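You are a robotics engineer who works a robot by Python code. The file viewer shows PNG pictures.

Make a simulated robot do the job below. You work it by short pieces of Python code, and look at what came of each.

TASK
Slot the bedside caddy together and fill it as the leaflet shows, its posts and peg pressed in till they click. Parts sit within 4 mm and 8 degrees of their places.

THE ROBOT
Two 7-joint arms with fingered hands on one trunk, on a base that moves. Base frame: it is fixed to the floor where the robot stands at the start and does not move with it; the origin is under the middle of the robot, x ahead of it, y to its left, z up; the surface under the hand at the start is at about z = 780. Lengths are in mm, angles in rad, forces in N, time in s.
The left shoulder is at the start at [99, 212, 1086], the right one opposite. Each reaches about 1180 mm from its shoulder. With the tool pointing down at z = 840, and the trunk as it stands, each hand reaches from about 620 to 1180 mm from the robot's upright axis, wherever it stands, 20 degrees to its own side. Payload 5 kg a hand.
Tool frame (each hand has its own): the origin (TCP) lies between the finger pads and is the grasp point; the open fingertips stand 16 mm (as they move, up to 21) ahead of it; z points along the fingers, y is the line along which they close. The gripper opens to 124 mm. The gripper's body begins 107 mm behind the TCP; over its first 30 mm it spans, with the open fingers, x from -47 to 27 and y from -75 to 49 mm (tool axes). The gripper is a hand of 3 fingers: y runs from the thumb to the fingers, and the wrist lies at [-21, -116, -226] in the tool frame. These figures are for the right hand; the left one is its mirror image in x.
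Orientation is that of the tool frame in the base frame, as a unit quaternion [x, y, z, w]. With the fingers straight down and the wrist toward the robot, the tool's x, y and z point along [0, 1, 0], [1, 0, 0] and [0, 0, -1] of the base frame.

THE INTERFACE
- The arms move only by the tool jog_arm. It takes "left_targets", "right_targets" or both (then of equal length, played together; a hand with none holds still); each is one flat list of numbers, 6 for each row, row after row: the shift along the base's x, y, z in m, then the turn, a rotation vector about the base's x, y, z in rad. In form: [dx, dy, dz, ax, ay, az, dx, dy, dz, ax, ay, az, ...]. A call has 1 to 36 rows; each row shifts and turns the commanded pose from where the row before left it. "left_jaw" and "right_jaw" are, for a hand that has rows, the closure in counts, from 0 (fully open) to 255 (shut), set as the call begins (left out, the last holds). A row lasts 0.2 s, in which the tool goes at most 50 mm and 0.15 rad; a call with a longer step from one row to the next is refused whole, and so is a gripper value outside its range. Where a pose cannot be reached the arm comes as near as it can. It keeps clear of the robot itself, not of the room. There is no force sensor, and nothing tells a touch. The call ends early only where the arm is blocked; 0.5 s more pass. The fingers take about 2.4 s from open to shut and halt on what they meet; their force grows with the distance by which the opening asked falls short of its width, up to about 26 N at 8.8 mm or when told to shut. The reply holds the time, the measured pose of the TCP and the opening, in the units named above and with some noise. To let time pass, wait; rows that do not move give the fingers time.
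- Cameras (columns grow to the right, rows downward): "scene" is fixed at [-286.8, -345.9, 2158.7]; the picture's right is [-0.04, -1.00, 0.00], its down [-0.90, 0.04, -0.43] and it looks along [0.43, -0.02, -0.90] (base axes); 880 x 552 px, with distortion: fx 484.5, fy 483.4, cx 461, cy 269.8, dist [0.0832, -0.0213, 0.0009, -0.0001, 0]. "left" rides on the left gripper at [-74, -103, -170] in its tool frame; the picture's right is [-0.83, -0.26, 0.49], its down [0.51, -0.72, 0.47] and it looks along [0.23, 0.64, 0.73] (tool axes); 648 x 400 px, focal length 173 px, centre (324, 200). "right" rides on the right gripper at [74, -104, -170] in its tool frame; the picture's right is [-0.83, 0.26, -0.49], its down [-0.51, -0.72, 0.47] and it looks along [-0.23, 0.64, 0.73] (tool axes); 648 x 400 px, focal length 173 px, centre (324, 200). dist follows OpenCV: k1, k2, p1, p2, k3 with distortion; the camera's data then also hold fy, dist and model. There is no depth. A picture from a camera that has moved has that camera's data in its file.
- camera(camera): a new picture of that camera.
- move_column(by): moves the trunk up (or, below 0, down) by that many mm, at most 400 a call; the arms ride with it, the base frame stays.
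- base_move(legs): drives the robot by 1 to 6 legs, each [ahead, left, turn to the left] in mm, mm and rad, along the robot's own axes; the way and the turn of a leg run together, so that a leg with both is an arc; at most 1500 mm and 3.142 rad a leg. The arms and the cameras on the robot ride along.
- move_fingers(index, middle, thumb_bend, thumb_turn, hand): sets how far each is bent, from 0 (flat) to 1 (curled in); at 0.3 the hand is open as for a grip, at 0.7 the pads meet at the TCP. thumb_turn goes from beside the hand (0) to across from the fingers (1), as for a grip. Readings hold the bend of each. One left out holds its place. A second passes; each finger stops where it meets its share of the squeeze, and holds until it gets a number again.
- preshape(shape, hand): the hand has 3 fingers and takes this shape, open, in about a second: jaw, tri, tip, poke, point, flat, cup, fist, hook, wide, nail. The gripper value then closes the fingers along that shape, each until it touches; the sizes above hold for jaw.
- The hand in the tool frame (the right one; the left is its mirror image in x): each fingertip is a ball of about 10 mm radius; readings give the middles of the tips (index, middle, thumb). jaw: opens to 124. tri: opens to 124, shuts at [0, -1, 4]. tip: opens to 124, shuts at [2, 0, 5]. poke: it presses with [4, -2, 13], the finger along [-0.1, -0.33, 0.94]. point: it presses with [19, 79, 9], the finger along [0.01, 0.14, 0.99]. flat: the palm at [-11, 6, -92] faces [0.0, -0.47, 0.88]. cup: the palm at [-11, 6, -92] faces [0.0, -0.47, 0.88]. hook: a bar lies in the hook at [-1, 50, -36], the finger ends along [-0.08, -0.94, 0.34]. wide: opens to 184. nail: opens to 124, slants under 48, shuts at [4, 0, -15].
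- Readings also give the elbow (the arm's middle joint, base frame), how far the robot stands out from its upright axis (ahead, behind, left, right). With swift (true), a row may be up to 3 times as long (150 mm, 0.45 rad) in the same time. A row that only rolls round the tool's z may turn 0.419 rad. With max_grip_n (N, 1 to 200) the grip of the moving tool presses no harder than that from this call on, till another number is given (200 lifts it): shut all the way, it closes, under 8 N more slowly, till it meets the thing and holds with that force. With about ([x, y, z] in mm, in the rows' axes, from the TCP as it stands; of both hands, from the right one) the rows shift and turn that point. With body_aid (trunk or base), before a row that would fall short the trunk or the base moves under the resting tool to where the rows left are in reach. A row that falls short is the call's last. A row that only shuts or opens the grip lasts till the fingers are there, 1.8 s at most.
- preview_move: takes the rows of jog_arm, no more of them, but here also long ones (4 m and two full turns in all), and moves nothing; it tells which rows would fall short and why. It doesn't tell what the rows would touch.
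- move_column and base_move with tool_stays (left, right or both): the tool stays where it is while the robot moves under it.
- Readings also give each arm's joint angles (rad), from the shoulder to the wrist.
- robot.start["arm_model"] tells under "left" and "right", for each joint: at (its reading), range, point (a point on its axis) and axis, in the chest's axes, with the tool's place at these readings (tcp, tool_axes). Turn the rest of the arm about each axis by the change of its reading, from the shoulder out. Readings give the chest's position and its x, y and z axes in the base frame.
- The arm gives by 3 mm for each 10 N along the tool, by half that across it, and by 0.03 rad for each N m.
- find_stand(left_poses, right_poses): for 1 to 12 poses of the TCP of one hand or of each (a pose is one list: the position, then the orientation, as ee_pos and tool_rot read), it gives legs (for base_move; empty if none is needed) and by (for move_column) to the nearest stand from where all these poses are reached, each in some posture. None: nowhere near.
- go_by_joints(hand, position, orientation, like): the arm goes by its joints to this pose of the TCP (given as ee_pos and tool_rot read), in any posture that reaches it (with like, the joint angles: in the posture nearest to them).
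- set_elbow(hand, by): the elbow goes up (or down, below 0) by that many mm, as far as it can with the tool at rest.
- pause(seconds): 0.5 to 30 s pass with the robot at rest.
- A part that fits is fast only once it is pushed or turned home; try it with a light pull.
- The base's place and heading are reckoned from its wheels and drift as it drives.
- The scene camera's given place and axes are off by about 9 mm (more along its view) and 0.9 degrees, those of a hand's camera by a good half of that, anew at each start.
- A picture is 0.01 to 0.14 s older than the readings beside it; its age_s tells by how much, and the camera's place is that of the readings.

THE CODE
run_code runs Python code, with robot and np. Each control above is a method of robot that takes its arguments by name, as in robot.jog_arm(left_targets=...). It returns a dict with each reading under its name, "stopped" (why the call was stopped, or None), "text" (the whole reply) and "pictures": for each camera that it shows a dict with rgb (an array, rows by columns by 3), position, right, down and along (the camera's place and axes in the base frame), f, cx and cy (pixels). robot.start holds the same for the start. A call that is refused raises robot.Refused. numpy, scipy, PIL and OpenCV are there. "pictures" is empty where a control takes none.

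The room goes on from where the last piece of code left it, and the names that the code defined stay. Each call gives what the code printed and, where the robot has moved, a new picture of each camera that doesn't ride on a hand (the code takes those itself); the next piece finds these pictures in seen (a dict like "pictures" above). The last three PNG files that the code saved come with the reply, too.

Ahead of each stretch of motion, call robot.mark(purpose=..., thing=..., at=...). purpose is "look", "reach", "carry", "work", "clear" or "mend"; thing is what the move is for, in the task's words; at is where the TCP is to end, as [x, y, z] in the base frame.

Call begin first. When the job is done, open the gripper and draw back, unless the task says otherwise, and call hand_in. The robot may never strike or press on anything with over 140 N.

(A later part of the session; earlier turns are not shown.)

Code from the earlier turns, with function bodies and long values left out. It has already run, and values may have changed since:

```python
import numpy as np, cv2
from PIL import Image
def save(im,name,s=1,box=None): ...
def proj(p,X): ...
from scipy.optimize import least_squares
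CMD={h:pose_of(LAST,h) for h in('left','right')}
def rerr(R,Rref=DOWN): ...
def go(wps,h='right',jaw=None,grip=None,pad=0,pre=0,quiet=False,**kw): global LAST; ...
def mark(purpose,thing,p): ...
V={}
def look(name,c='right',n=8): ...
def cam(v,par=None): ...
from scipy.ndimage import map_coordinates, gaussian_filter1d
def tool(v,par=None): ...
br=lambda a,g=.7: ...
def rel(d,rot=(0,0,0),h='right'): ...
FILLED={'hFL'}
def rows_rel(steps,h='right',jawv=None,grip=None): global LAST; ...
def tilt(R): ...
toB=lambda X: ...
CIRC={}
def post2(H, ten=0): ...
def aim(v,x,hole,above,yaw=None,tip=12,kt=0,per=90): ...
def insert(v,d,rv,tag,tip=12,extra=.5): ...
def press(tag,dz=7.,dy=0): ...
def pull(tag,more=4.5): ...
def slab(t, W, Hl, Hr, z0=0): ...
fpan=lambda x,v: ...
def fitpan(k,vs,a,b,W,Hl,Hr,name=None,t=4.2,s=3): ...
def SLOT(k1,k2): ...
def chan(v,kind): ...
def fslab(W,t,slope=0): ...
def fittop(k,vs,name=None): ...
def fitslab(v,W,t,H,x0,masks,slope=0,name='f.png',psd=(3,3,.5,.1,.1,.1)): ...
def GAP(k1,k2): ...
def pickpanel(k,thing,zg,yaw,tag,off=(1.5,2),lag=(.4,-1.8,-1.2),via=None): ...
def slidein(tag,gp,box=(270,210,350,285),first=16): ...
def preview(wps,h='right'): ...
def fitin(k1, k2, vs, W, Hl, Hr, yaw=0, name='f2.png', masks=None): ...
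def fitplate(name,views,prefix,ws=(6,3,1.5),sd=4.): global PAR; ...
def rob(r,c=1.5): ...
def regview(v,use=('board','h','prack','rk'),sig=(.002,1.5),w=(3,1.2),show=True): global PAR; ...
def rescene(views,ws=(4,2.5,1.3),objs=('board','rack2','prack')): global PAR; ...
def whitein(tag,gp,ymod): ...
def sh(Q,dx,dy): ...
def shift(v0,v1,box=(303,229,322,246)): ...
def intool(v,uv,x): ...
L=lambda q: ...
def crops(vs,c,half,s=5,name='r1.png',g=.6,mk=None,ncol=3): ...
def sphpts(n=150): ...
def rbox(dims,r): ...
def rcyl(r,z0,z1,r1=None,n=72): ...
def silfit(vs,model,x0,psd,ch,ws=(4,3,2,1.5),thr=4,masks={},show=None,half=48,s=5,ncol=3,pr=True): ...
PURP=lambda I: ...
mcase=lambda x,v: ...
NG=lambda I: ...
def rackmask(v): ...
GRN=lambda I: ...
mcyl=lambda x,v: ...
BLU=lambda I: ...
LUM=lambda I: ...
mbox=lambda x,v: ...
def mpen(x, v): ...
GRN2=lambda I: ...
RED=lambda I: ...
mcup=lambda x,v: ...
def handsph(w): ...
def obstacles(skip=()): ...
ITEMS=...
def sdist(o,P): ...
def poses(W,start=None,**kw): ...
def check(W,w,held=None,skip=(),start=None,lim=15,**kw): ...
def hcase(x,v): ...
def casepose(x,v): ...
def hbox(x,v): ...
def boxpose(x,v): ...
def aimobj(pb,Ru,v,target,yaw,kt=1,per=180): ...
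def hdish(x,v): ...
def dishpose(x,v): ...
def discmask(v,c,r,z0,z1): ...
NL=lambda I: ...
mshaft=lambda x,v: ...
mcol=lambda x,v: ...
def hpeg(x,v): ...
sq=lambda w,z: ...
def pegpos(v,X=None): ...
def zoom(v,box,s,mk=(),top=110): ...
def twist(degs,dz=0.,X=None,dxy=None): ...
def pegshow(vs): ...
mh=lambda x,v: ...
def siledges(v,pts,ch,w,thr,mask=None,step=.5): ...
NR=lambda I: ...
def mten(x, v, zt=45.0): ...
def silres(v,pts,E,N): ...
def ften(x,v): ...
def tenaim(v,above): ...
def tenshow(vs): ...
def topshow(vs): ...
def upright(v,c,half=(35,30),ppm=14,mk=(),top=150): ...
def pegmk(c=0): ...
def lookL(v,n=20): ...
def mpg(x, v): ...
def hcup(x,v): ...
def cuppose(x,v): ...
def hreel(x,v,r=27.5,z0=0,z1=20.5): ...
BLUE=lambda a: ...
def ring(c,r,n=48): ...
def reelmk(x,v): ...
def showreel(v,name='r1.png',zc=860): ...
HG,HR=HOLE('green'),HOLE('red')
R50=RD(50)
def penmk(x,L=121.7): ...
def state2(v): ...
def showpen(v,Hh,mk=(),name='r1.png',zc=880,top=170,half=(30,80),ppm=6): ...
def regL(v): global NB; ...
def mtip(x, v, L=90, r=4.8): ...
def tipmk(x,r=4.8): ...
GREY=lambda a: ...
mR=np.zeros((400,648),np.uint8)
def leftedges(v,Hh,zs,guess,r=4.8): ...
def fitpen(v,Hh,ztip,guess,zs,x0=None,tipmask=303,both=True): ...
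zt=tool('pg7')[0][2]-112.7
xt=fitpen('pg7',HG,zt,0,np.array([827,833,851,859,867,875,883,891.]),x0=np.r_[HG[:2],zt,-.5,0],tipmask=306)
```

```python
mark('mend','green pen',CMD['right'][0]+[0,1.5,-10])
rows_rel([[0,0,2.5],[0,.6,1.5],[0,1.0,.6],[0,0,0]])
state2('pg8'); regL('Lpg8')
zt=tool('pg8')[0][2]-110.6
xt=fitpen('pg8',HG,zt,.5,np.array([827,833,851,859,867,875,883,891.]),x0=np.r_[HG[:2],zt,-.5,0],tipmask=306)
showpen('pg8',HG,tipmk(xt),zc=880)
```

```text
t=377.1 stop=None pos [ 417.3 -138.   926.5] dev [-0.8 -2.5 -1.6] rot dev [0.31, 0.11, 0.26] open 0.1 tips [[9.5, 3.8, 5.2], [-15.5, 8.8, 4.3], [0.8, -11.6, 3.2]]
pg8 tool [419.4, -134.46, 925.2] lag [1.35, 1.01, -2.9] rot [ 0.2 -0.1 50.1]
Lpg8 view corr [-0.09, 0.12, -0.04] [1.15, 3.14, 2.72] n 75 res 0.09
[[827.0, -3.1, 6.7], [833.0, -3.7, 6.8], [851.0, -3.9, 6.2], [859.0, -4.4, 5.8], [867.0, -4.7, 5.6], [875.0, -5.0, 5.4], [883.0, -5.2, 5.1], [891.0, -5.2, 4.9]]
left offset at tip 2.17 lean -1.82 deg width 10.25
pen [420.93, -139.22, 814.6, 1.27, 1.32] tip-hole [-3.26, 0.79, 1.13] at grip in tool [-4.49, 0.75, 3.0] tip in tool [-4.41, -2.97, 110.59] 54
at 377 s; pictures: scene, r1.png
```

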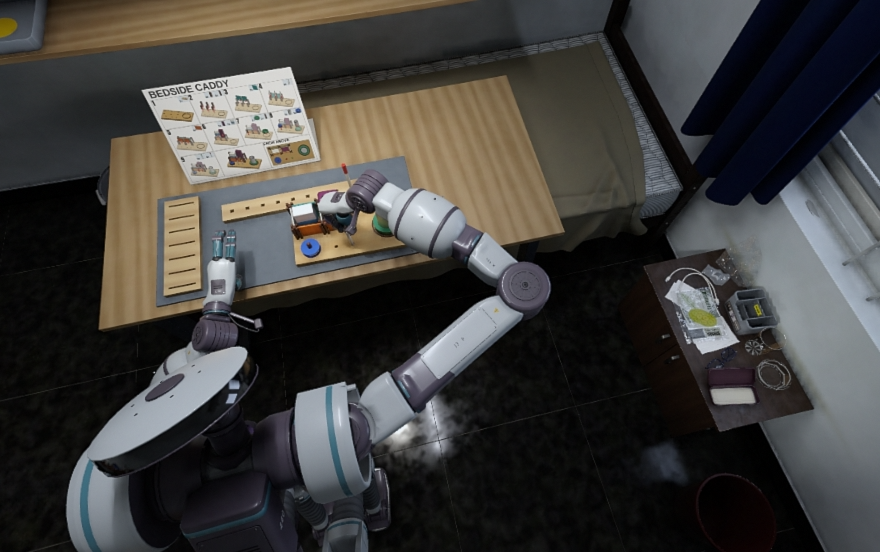

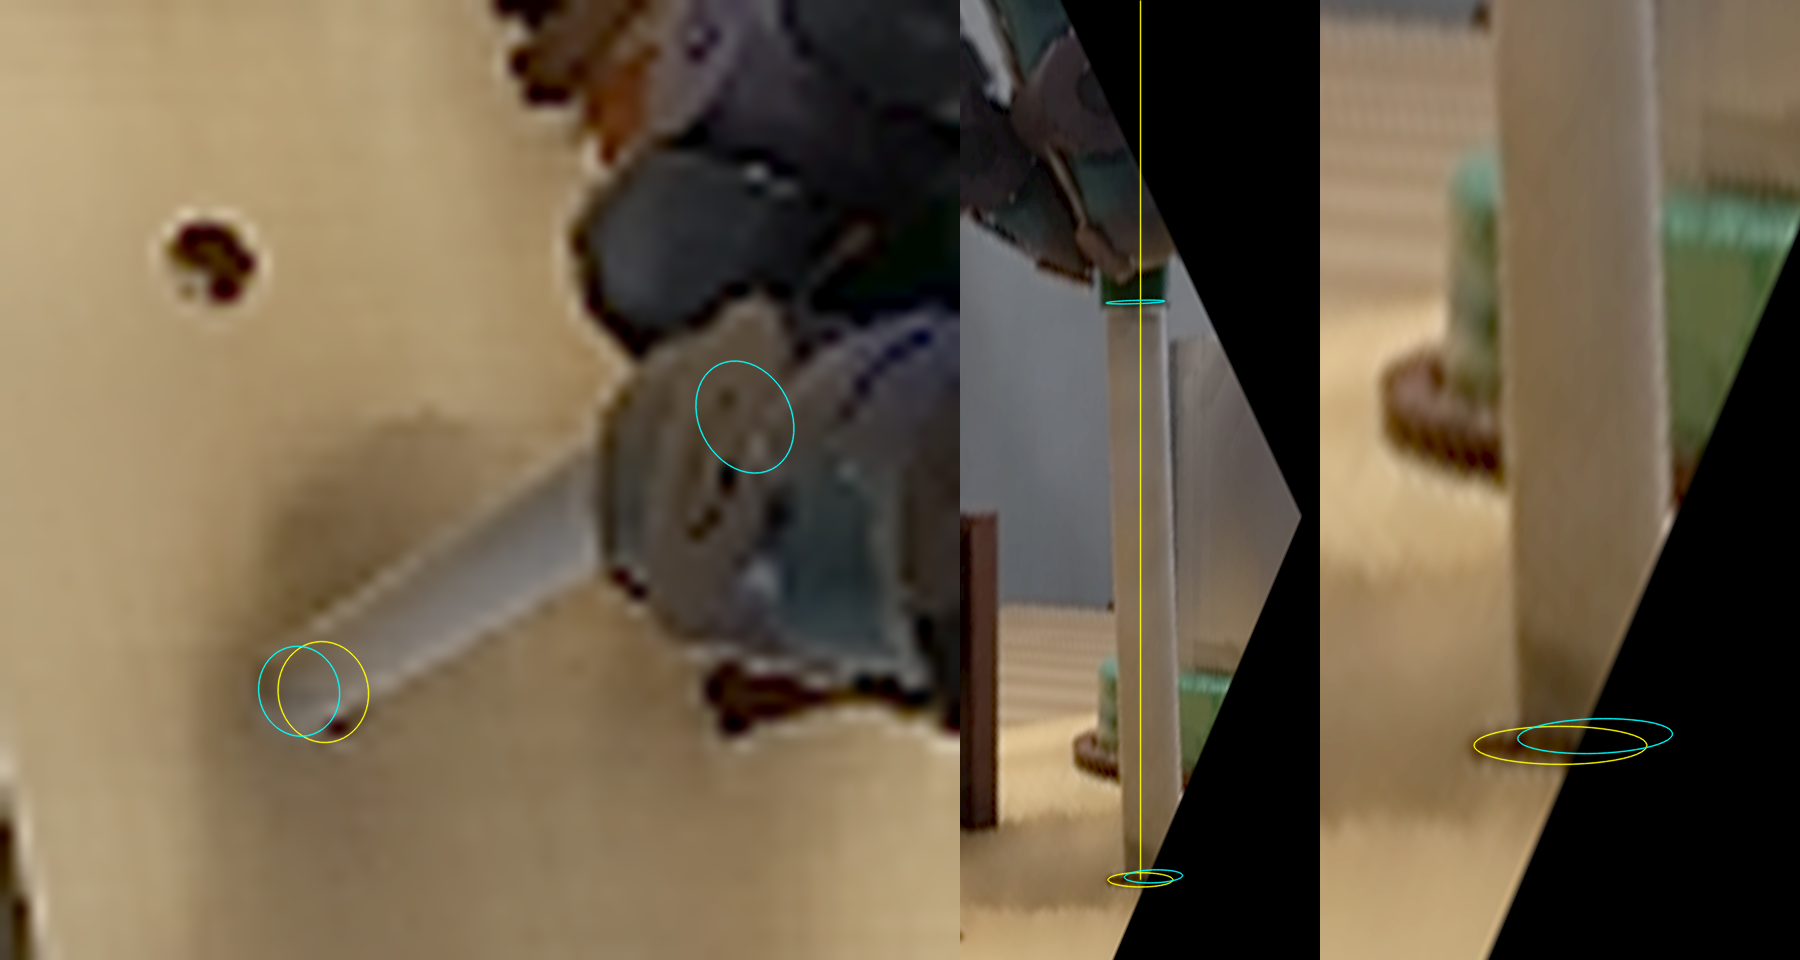

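```python
rows_rel([[1.2,-.3,.3],[1.2,-.3,0],[.7,-.1,0],[0,0,0]])
state2('pg9'); regL('Lpg9')
zt=tool('pg9')[0][2]-110.9
xt=fitpen('pg9',HG,zt,-1,np.array([827,833,851,859,867,875,883,891.]),x0=np.r_[HG[:2],zt,1,1],tipmask=306)
showpen('pg9',HG,tipmk(xt),zc=880)
```

```text
t=378.0 stop=None pos [ 421.5 -137.8  926.6] dev [ 0.3 -1.6 -1.8] rot dev [0.31, 0.11, 0.26] open 0.1 tips [[9.5, 3.8, 5.2], [-15.5, 8.8, 4.3], [0.8, -11.6, 3.2]]
pg9 tool [422.6, -135.58, 925.54] lag [1.46, 0.59, -2.86] rot [ 0.3 -0.1 50.2]
Lpg9 view corr [-0.09, 0.12, -0.05] [1.19, 3.18, 2.69] n 75 res 0.1
[[827.0, -5.1, 3.9], [833.0, -5.7, 4.7], [851.0, -5.9, 3.3], [859.0, -6.6, 3.8], [867.0, -6.7, 3.5], [875.0, -7.0, 3.3], [883.0, -6.8, 4.7], [891.0, -7.1, 4.7]]
left offset at tip -0.60 lean -0.73 deg width 10.35
pen [424.64, -139.64, 814.64, 0.52, 0.57] tip-hole [0.45, 0.38, 1.17] at grip in tool [-4.24, -0.37, 3.0] tip in tool [-4.5, -2.21, 110.88] 49
at 378 s; pictures: scene, r1.png
```

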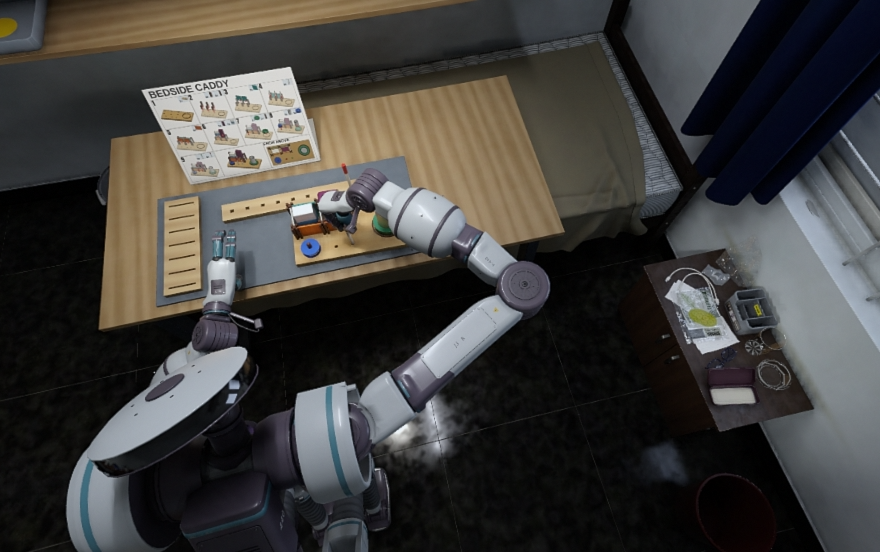

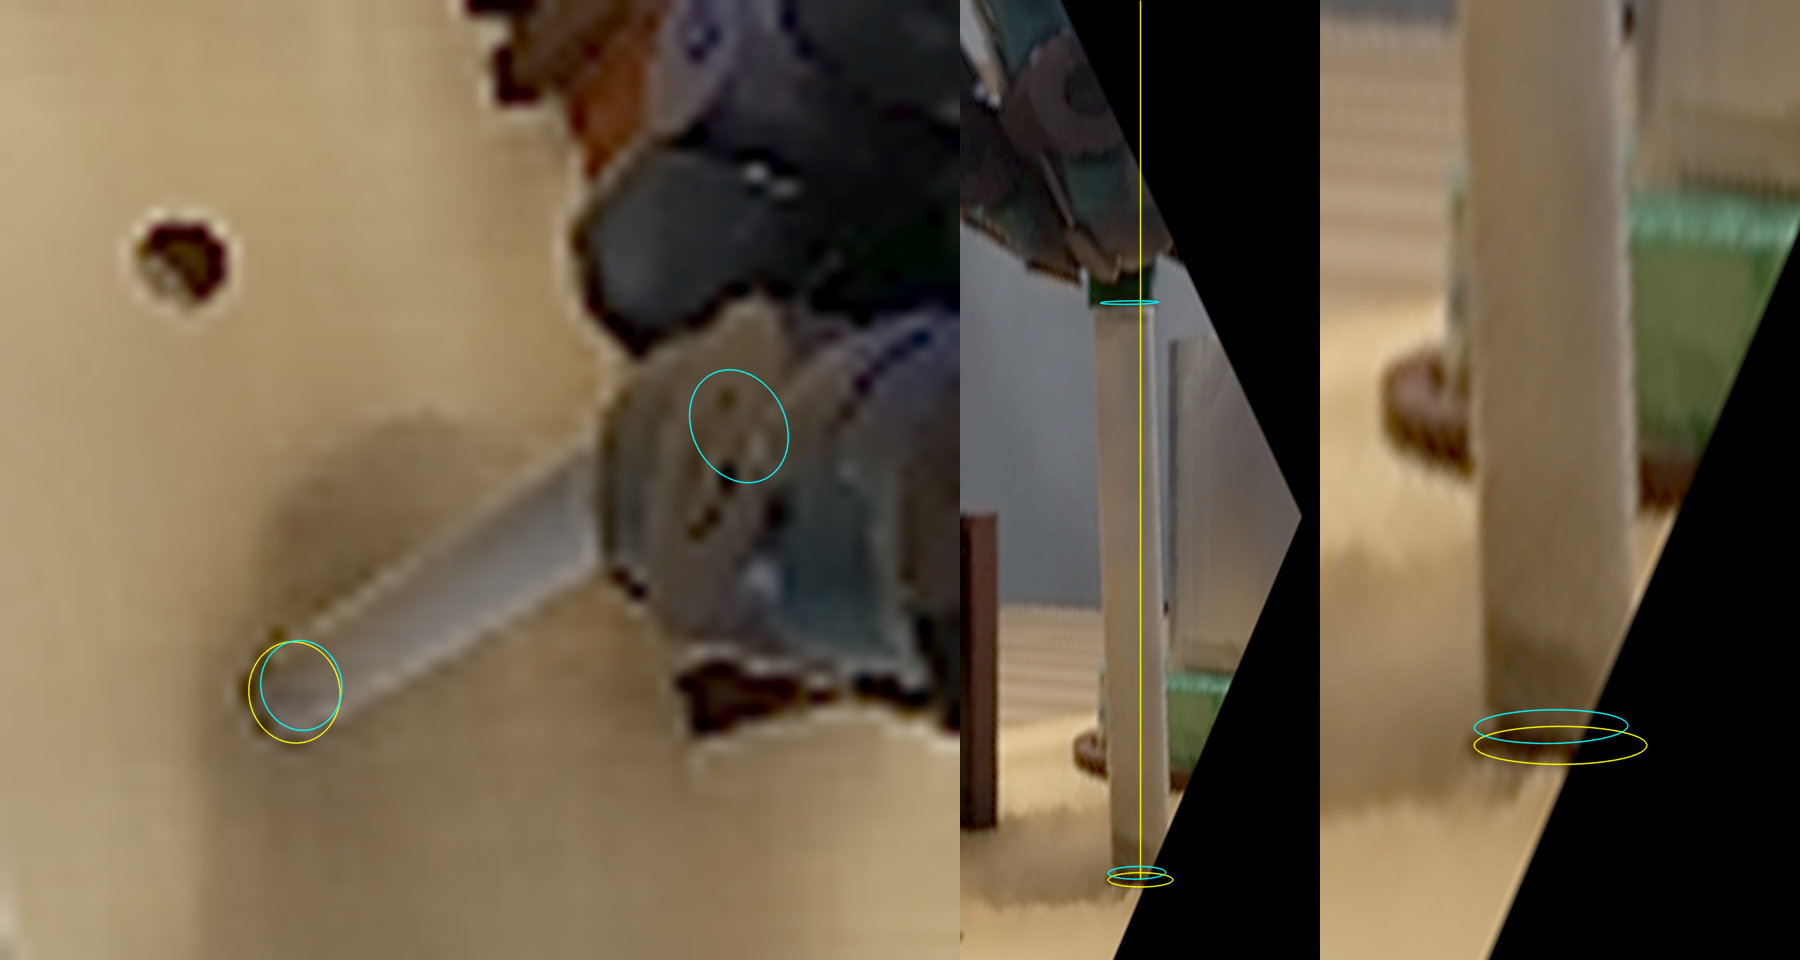

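```python
mark('carry','green pen',CMD['right'][0]+[0,0,-14])
rows_rel([[0,0,-.7],[0,0,-.9],[0,0,-1.2],[0,0,-1.7]])
state2('pg10'); regL('Lpg10')
zt=tool('pg10')[0][2]-111.2
xt=fitpen('pg10',HG,zt,-1,np.array([827,833,851,859,867,875.]),x0=np.r_[HG[:2],zt,1,1],tipmask=306)
showpen('pg10',HG,tipmk(xt),zc=880)
```

```text
t=379.3 stop=None pos [ 419.8 -139.   920.7] dev [-1.3 -2.8 -3.2] rot dev [0.31, 0.11, 0.26] open 0.1 tips [[9.5, 3.8, 5.2], [-15.5, 8.8, 4.3], [0.8, -11.6, 3.2]]
pg10 tool [422.16, -136.42, 920.78] lag [1.02, -0.25, -3.12] rot [ 0.3 -0.1 50.2]
Lpg10 view corr [-0.09, 0.13, -0.04] [1.4, 2.92, 2.6] n 75 res 0.08
[[827.0, -5.1, 4.0], [833.0, -5.6, 4.7], [851.0, -5.7, 4.4], [859.0, -6.4, 4.0], [867.0, -6.4, 4.4], [875.0, -6.5, 3.6]]
left offset at tip -0.08 lean -1.08 deg width 10.2
pen [424.96, -140.91, 809.58, 0.49, 1.19] tip-hole [0.77, -0.9, -3.89] at grip in tool [-4.31, 0.64, 3.01] tip in tool [-5.4, -1.99, 111.18] 54
at 379 s; pictures: scene, r1.png
```

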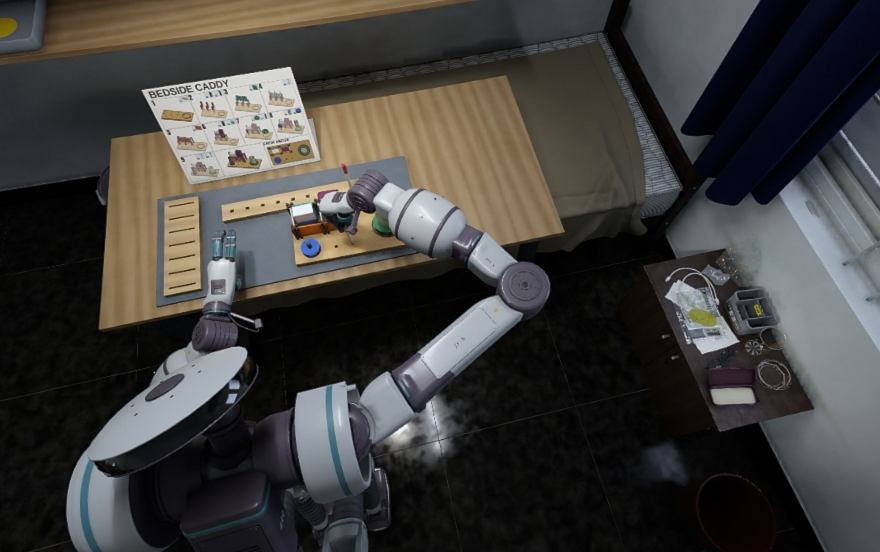

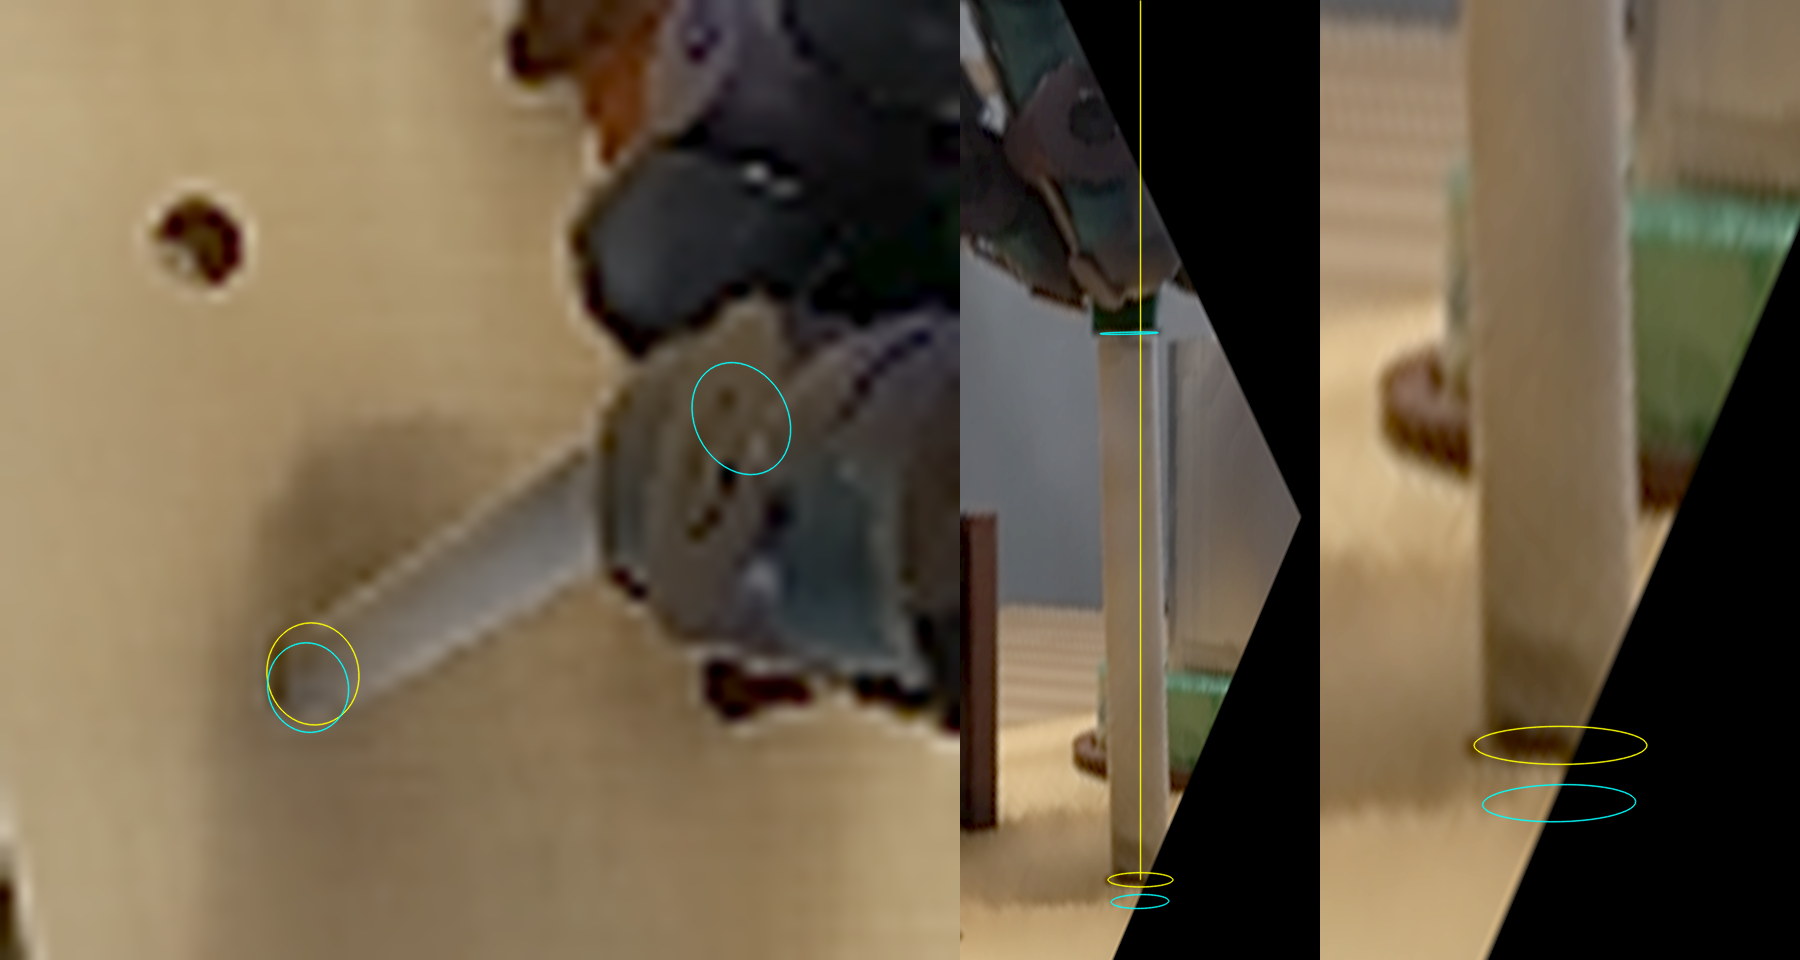

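```python
rows_rel([[-.4,-.4,-2.5],[-.4,-.4,-3.5],[-.2,-.3,-3],[0,0,-1.5]])
FILLED.add('hgreen') if isinstance(FILLED,set) else None
print(FILLED, list(CIRC))
state2('pg11'); regL('Lpg11')
zt=tool('pg11')[0][2]-111.2
xt=fitpen('pg11',HG,zt,0,np.array([827,833,851,859,867,875.]),x0=np.r_[HG[:2],zt,0,0],tipmask=308)
showpen('pg11',HG,tipmk(xt),zc=880)
```

```text
t=380.4 stop=None pos [ 420.9 -140.7  911.4] dev [ 0.7 -3.5 -2. ] rot dev [0.31, 0.11, 0.26] open 0.1 tips [[9.5, 3.8, 5.2], [-15.5, 8.8, 4.3], [0.8, -11.6, 3.2]]
{'hgreen', 'hFM', 'hFL', 'hBL', 'hFR', 'hBR', 'hBM', 'hpeg'} ['red', 'green']
pg11 tool [421.81, -137.01, 910.56] lag [1.67, 0.26, -2.84] rot [ 0.2 -0.2 50.1]
Lpg11 view corr [-0.07, 0.11, -0.03] [1.2, 3.05, 2.66] n 74 res 0.09
[[827.0, -5.2, 6.4], [833.0, -5.6, 4.7], [851.0, -5.6, 3.4], [859.0, -6.2, 4.1], [867.0, -6.2, 4.4], [875.0, -6.3, 4.0]]
left offset at tip 0.87 lean -1.69 deg width 10.3
pen [423.84, -140.94, 799.36, 1.34, 0.95] tip-hole [-0.35, -0.92, -14.1] at grip in tool [-4.87, 1.27, 3.01] tip in tool [-4.28, -2.14, 111.19] 44
at 380 s; pictures: scene, r1.png
```

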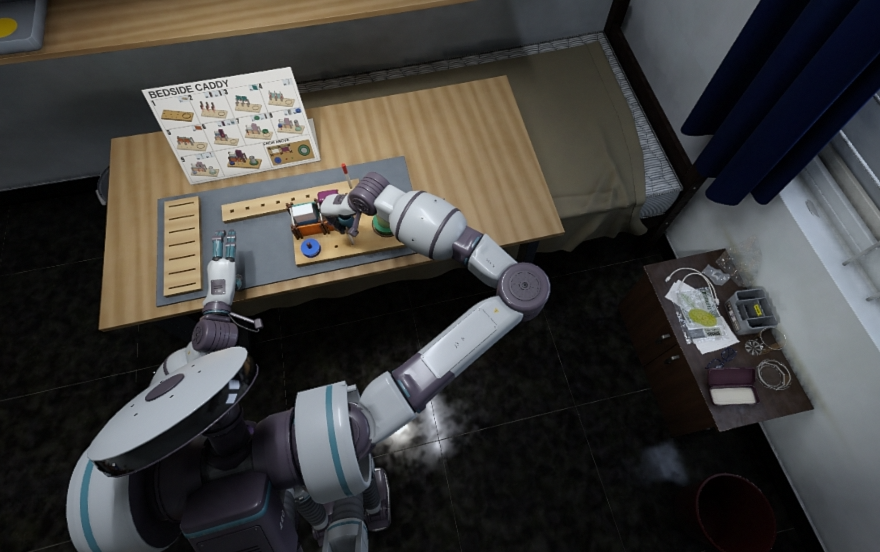

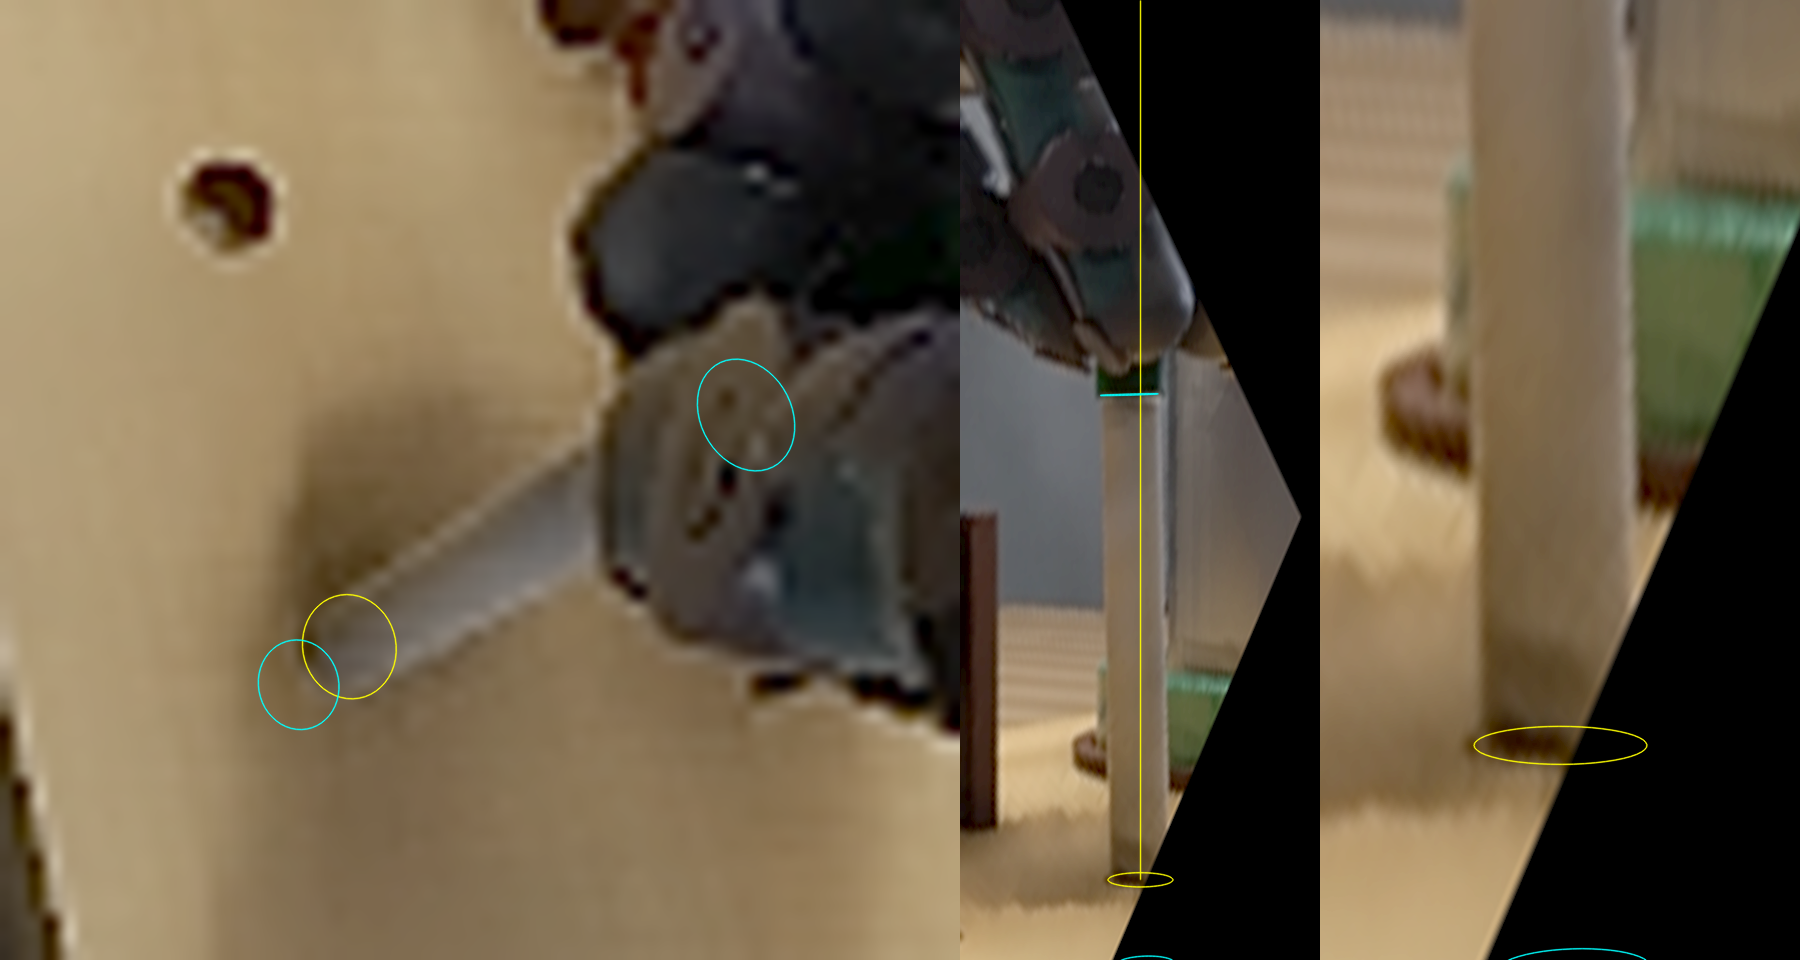

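```python
rows_rel([[-.7,-.4,-1.3],[-.7,-.4,-1.2],[-.3,0,-.7]])
FILLED.add('green')
state2('pg12'); regL('Lpg12')
zt=tool('pg12')[0][2]-111.2
xt=fitpen('pg12',HG,zt,0,np.array([833,851,859,867,875.]),x0=np.r_[HG[:2],zt,0,0],tipmask=308)
showpen('pg12',HG,tipmk(xt),zc=880)
```

```text
t=381.2 stop=None pos [ 417.4 -141.5  912.1] dev [-1.1 -3.5  1.9] rot dev [0.31, -0.15, 0.12] open 0.9 tips [[9.1, 4.6, 3.7], [-16.3, 9.8, 4.0], [0.8, -11.6, 3.2]]
pg12 tool [419.85, -137.67, 909.72] lag [1.4, 0.4, -0.48] rot [ 0.2 -0.3 50.1]
Lpg12 view corr [-0.11, 0.15, -0.08] [1.8, 2.91, 2.56] n 80 res 0.12
[[833.0, -5.2, 5.2], [851.0, -4.8, 5.2], [859.0, -5.1, 5.1], [867.0, -5.1, 5.1], [875.0, -5.0, 5.2]]
left offset at tip 0.03 lean 0.03 deg width 10.2
pen [424.35, -140.2, 798.52, 0.03, -0.18] tip-hole [0.15, -0.18, -14.95] at grip in tool [-5.34, 0.71, 3.0] tip in tool [-5.19, 0.24, 111.2] 39
at 381 s; pictures: scene, r1.png
```

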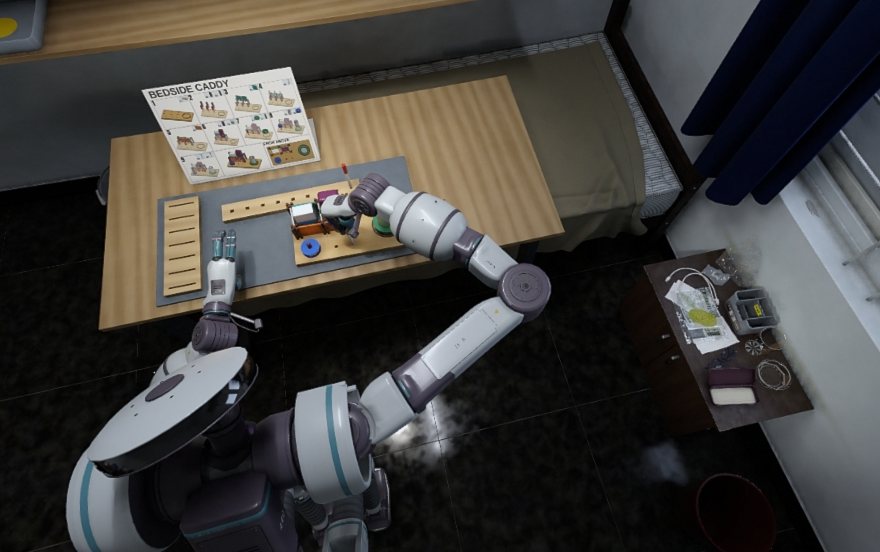

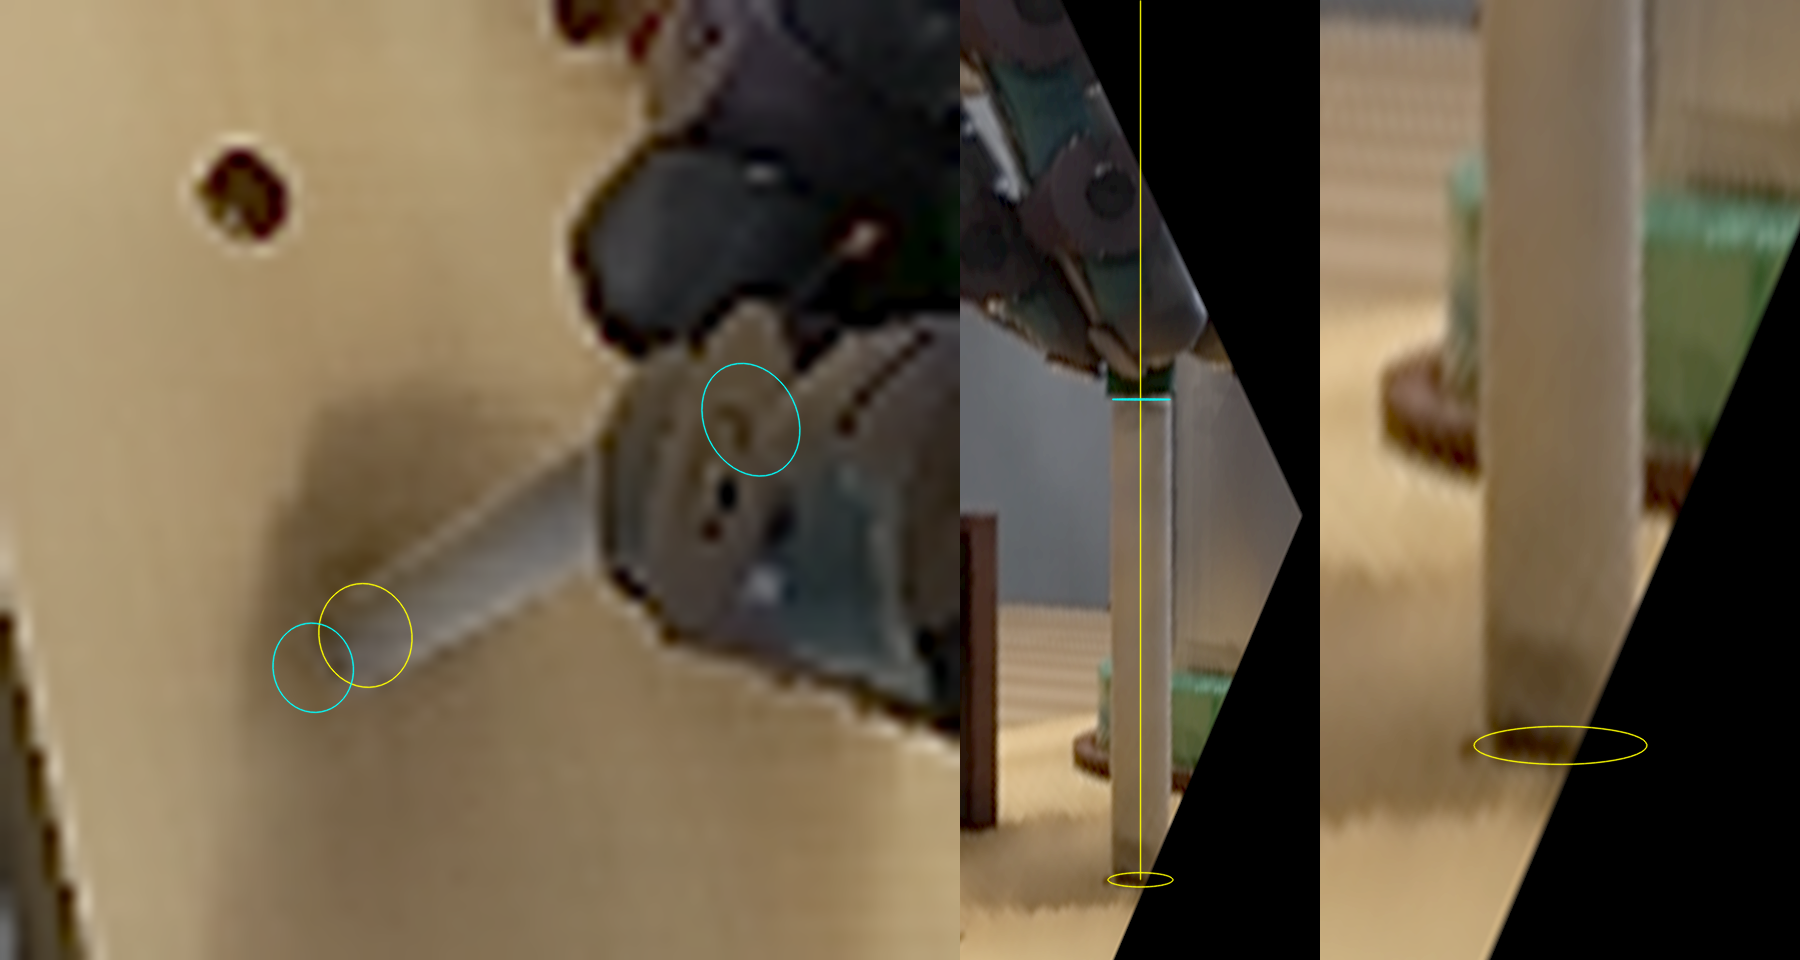

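```python
ITEMS['green']=('cyl',HG[:2],5.5,813,934)
PR2=np.array([633.1,-168.55,930.4,1.2,-.1,5.2,39]); grip_r=PR2[:3]+[-.5,0,-21]
pr=grip_r-R50@np.array([-3.8,1.2,0])
p0=CMD['right'][0]+[0,0,2]
W=[(p0+[0,0,70],R50),(np.array([450,-142,1008.]),R50),(np.array([590,-163,1005.]),R50),(pr+[-.5,0,48],R50)]
check(W,30,start=(p0,R50),lim=25,blend=30,acc=14)
mark('clear','green pen',p0+[0,0,70]); rows_rel([[0,0,1.5],[0,0,.5],[0,0,0]],jawv=194)
state2('pg13'); regL('Lpg13'); showpen('pg13',HG,[ring(HG+[0,0,z],5.2) for z in(80.5,119.5)],zc=880)
```

```text
11 rows {('hand', 'green'): (9.0, 0.0, 6), ('hand', 'case'): (14.7, 0.0, 9), ('hand', 'red'): (19.2, 10.8, 6)}
t=382.2 stop=None pos [ 417.6 -140.5  909.1] dev [-0.9 -2.4 -3.1] rot dev [0.31, 0.11, 0.15] open 13.5 tips [[9.1, 12.0, 4.1], [-16.2, 16.1, 5.1], [0.7, -19.2, 2.7]]
pg13 tool [419.83, -137.83, 908.64] lag [1.38, 0.24, -3.56] rot [ 0.3 -0.1 50.2]
Lpg13 view corr [-0.07, 0.08, -0.01] [1.38, 2.85, 2.5] n 75 res 0.09
at 383 s; pictures: scene, r1.png
```

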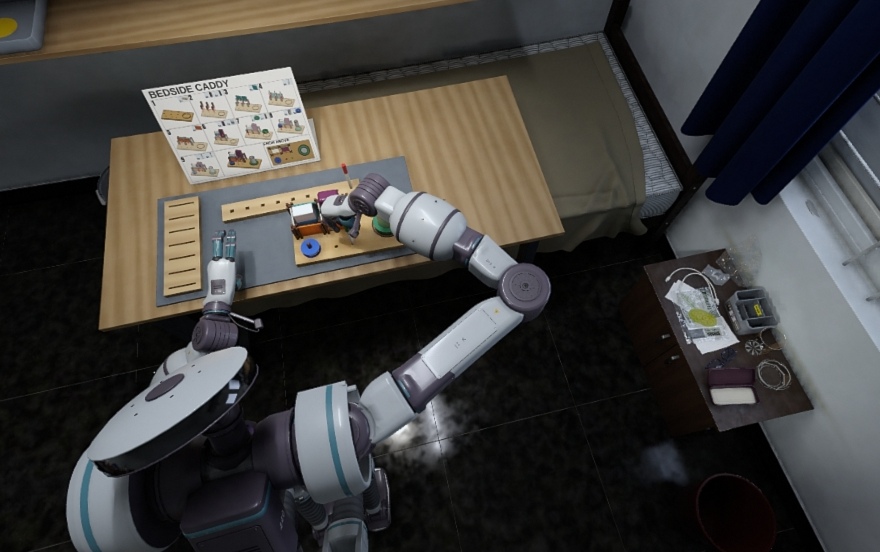

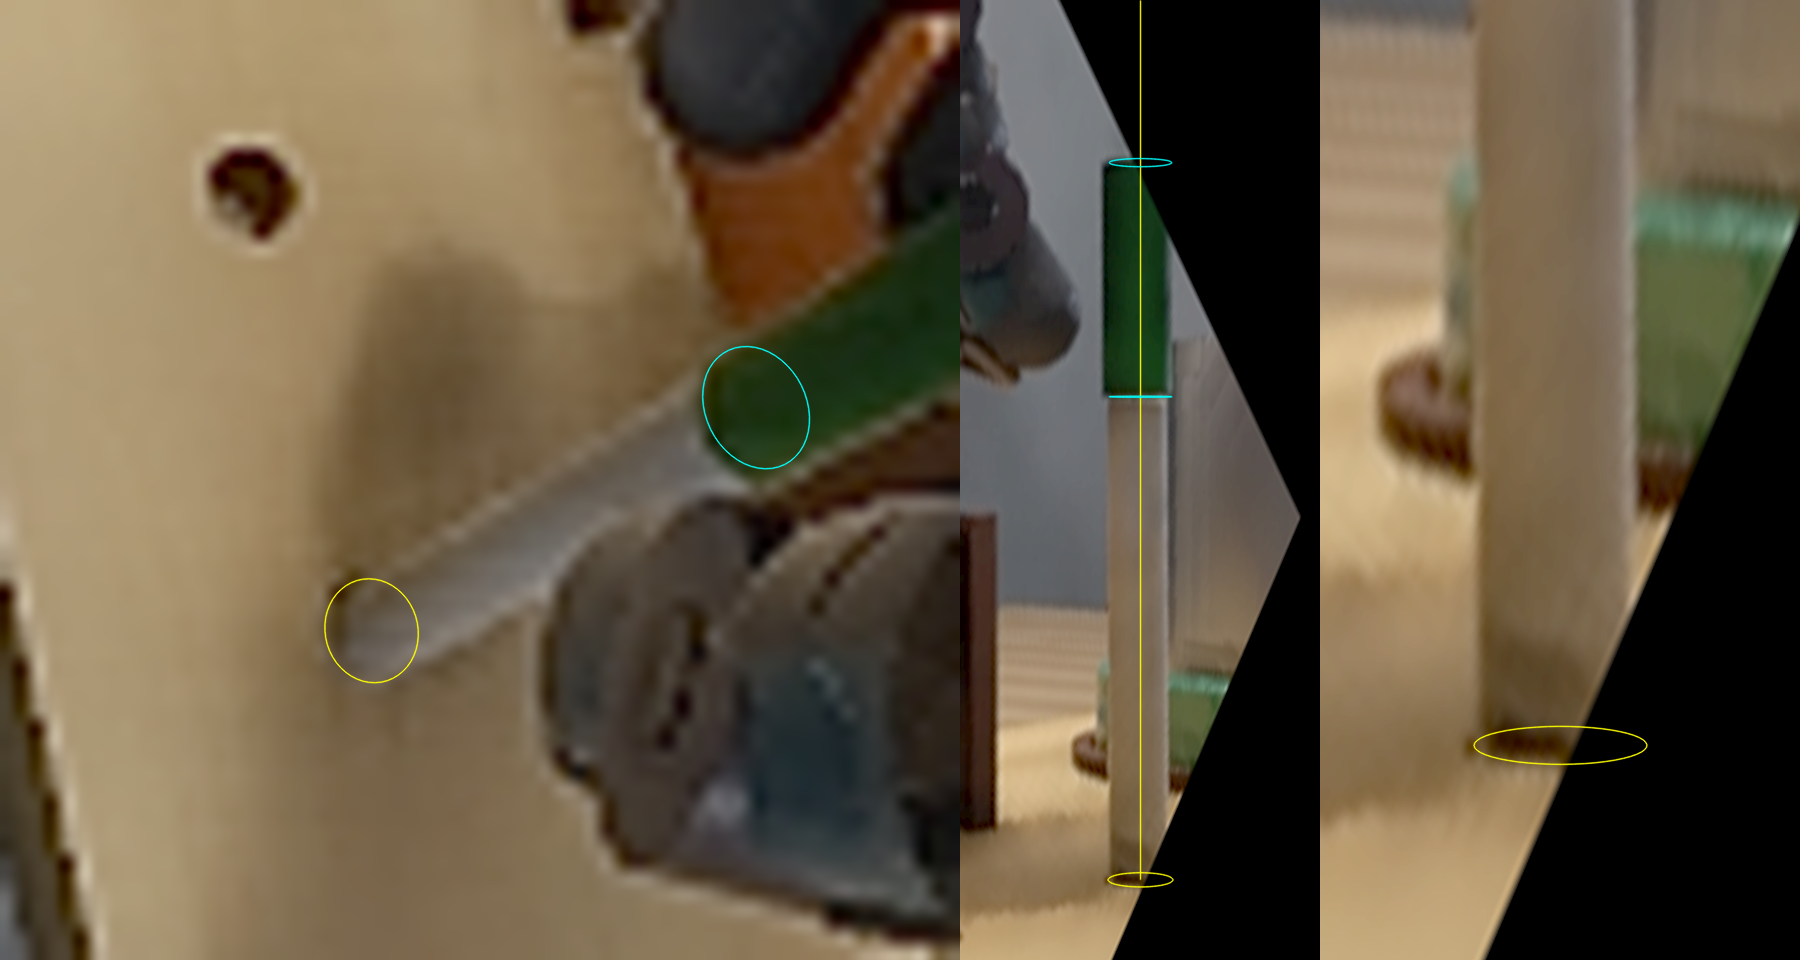

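```python
mark('reach','red pen',pr)
go(W,blend=30,acc=14,pad=1)
look('pr1',n=12); regview('pr1'); P_,Rt=tool('pr1'); print(P_,P_-CMD['right'][0],rerr(Rt))
xr=silfit(['pr1'],mpen,PR2,[1,1,.3,.5,.5,.1,.5],RED,ws=(2,1.5),show=None)
a=zoom('pr1',np.array([280,215,360,295]),9,[(q,(0,255,255)) for q in penmk(xr)],top=200)
Image.fromarray(a).save('r1.png'); save(br(V['pr1']['rgb'],.6),'r2.png',2)
```

```text
t=385.4 stop=None pos [ 626.9 -168.6  955.5] dev [-1.5 -1.5 -1.9] rot dev [-0.16, 0.2, -0.1] open 30.4 tips [[9.2, 24.5, 4.4], [-16.1, 24.2, 4.9], [0.0, -26.4, 3.4]]
pr1 view corr [0.05, 0.01, -0.05] [-0.32, 2.86, 0.48] n 306 res 0.13
[ 628.1 -167.1  956.3] [-0.3 -0.1 -1.1] [-0.1  0.1 49.8]
fit [633.495, -168.102, 930.428, 0.957, 0.235, 5.25, 38.814] sd [0.24, 0.11, 0.29, 0.39, 0.22, 0.05, 0.4] [('pr1', 107, 0.21)]
at 385 s; pictures: scene, r1.png, r2.png
```

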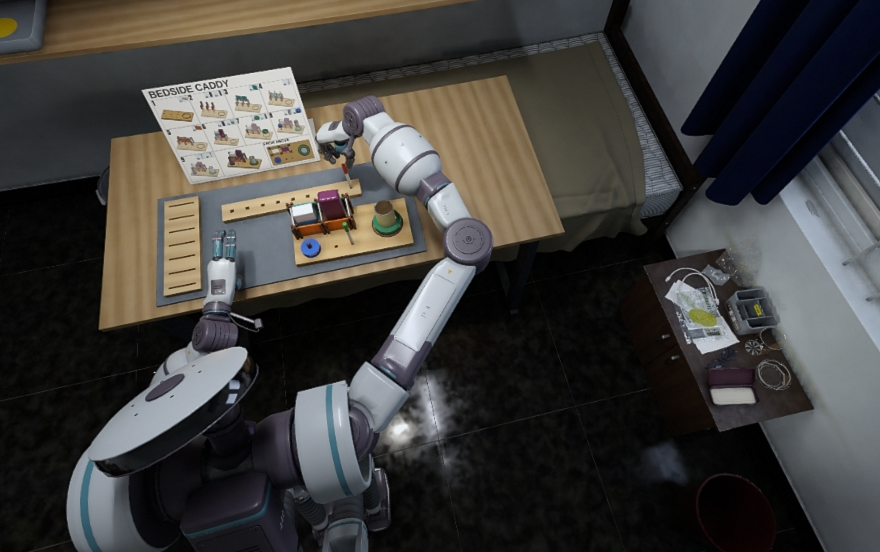

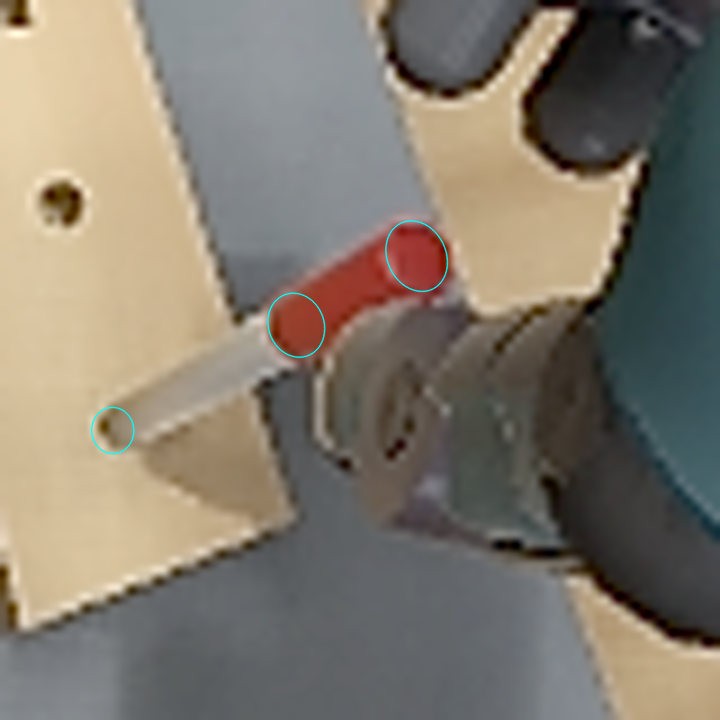

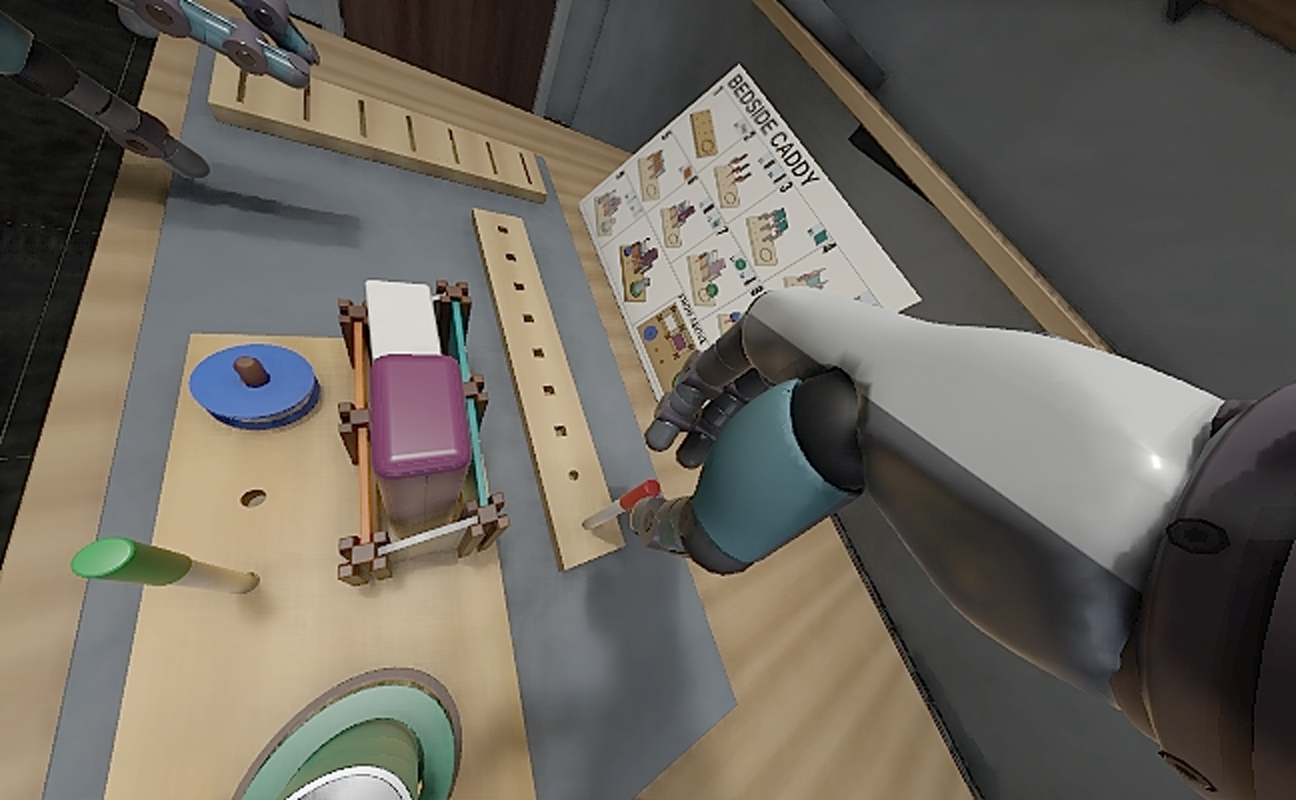

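```python
PR2=np.array([633.45,-168.15,930.4,1.0,.1,5.2,39])
tg=np.array([633.0,-168.2,909.8])-R50@np.array([-3.5,1.3,0]); d=tg-tool('pr1')[0]-[.3,.4,0]; print(d)
go([rel([d[0],d[1],-14]),rel(d)],pad=1,vend=8)
look('pr2',n=12); regview('pr2'); P_,Rt=tool('pr2'); print(P_,P_-CMD['right'][0],rerr(Rt),'pen in tool',Rt.T@(np.array([633,-168.2,906])-P_))
a=zoom('pr2',np.array([280,205,360,285]),9,[(q,(0,255,255)) for q in penmk(PR2)],top=200)
Image.fromarray(a).save('r1.png')
```

```text
[  1.1  -0.2 -46.5]
t=386.4 stop=None pos [ 629.4 -171.4  908.9] dev [-0.1 -4.2 -2. ] rot dev [-0.16, 0.2, -0.1] open 30.4 tips [[9.2, 24.5, 4.4], [-16.1, 24.2, 4.9], [0.0, -26.4, 3.4]]
pr2 view corr [0.02, -0.09, -0.06] [0.45, 2.61, -0.39] n 327 res 0.09
[ 630.1 -167.1  908.5] [ 0.6  0.1 -2.4] [-0.1  0.1 49.8] pen in tool [-2.9  1.1  2.5]
at 386 s; pictures: scene, r1.png
```

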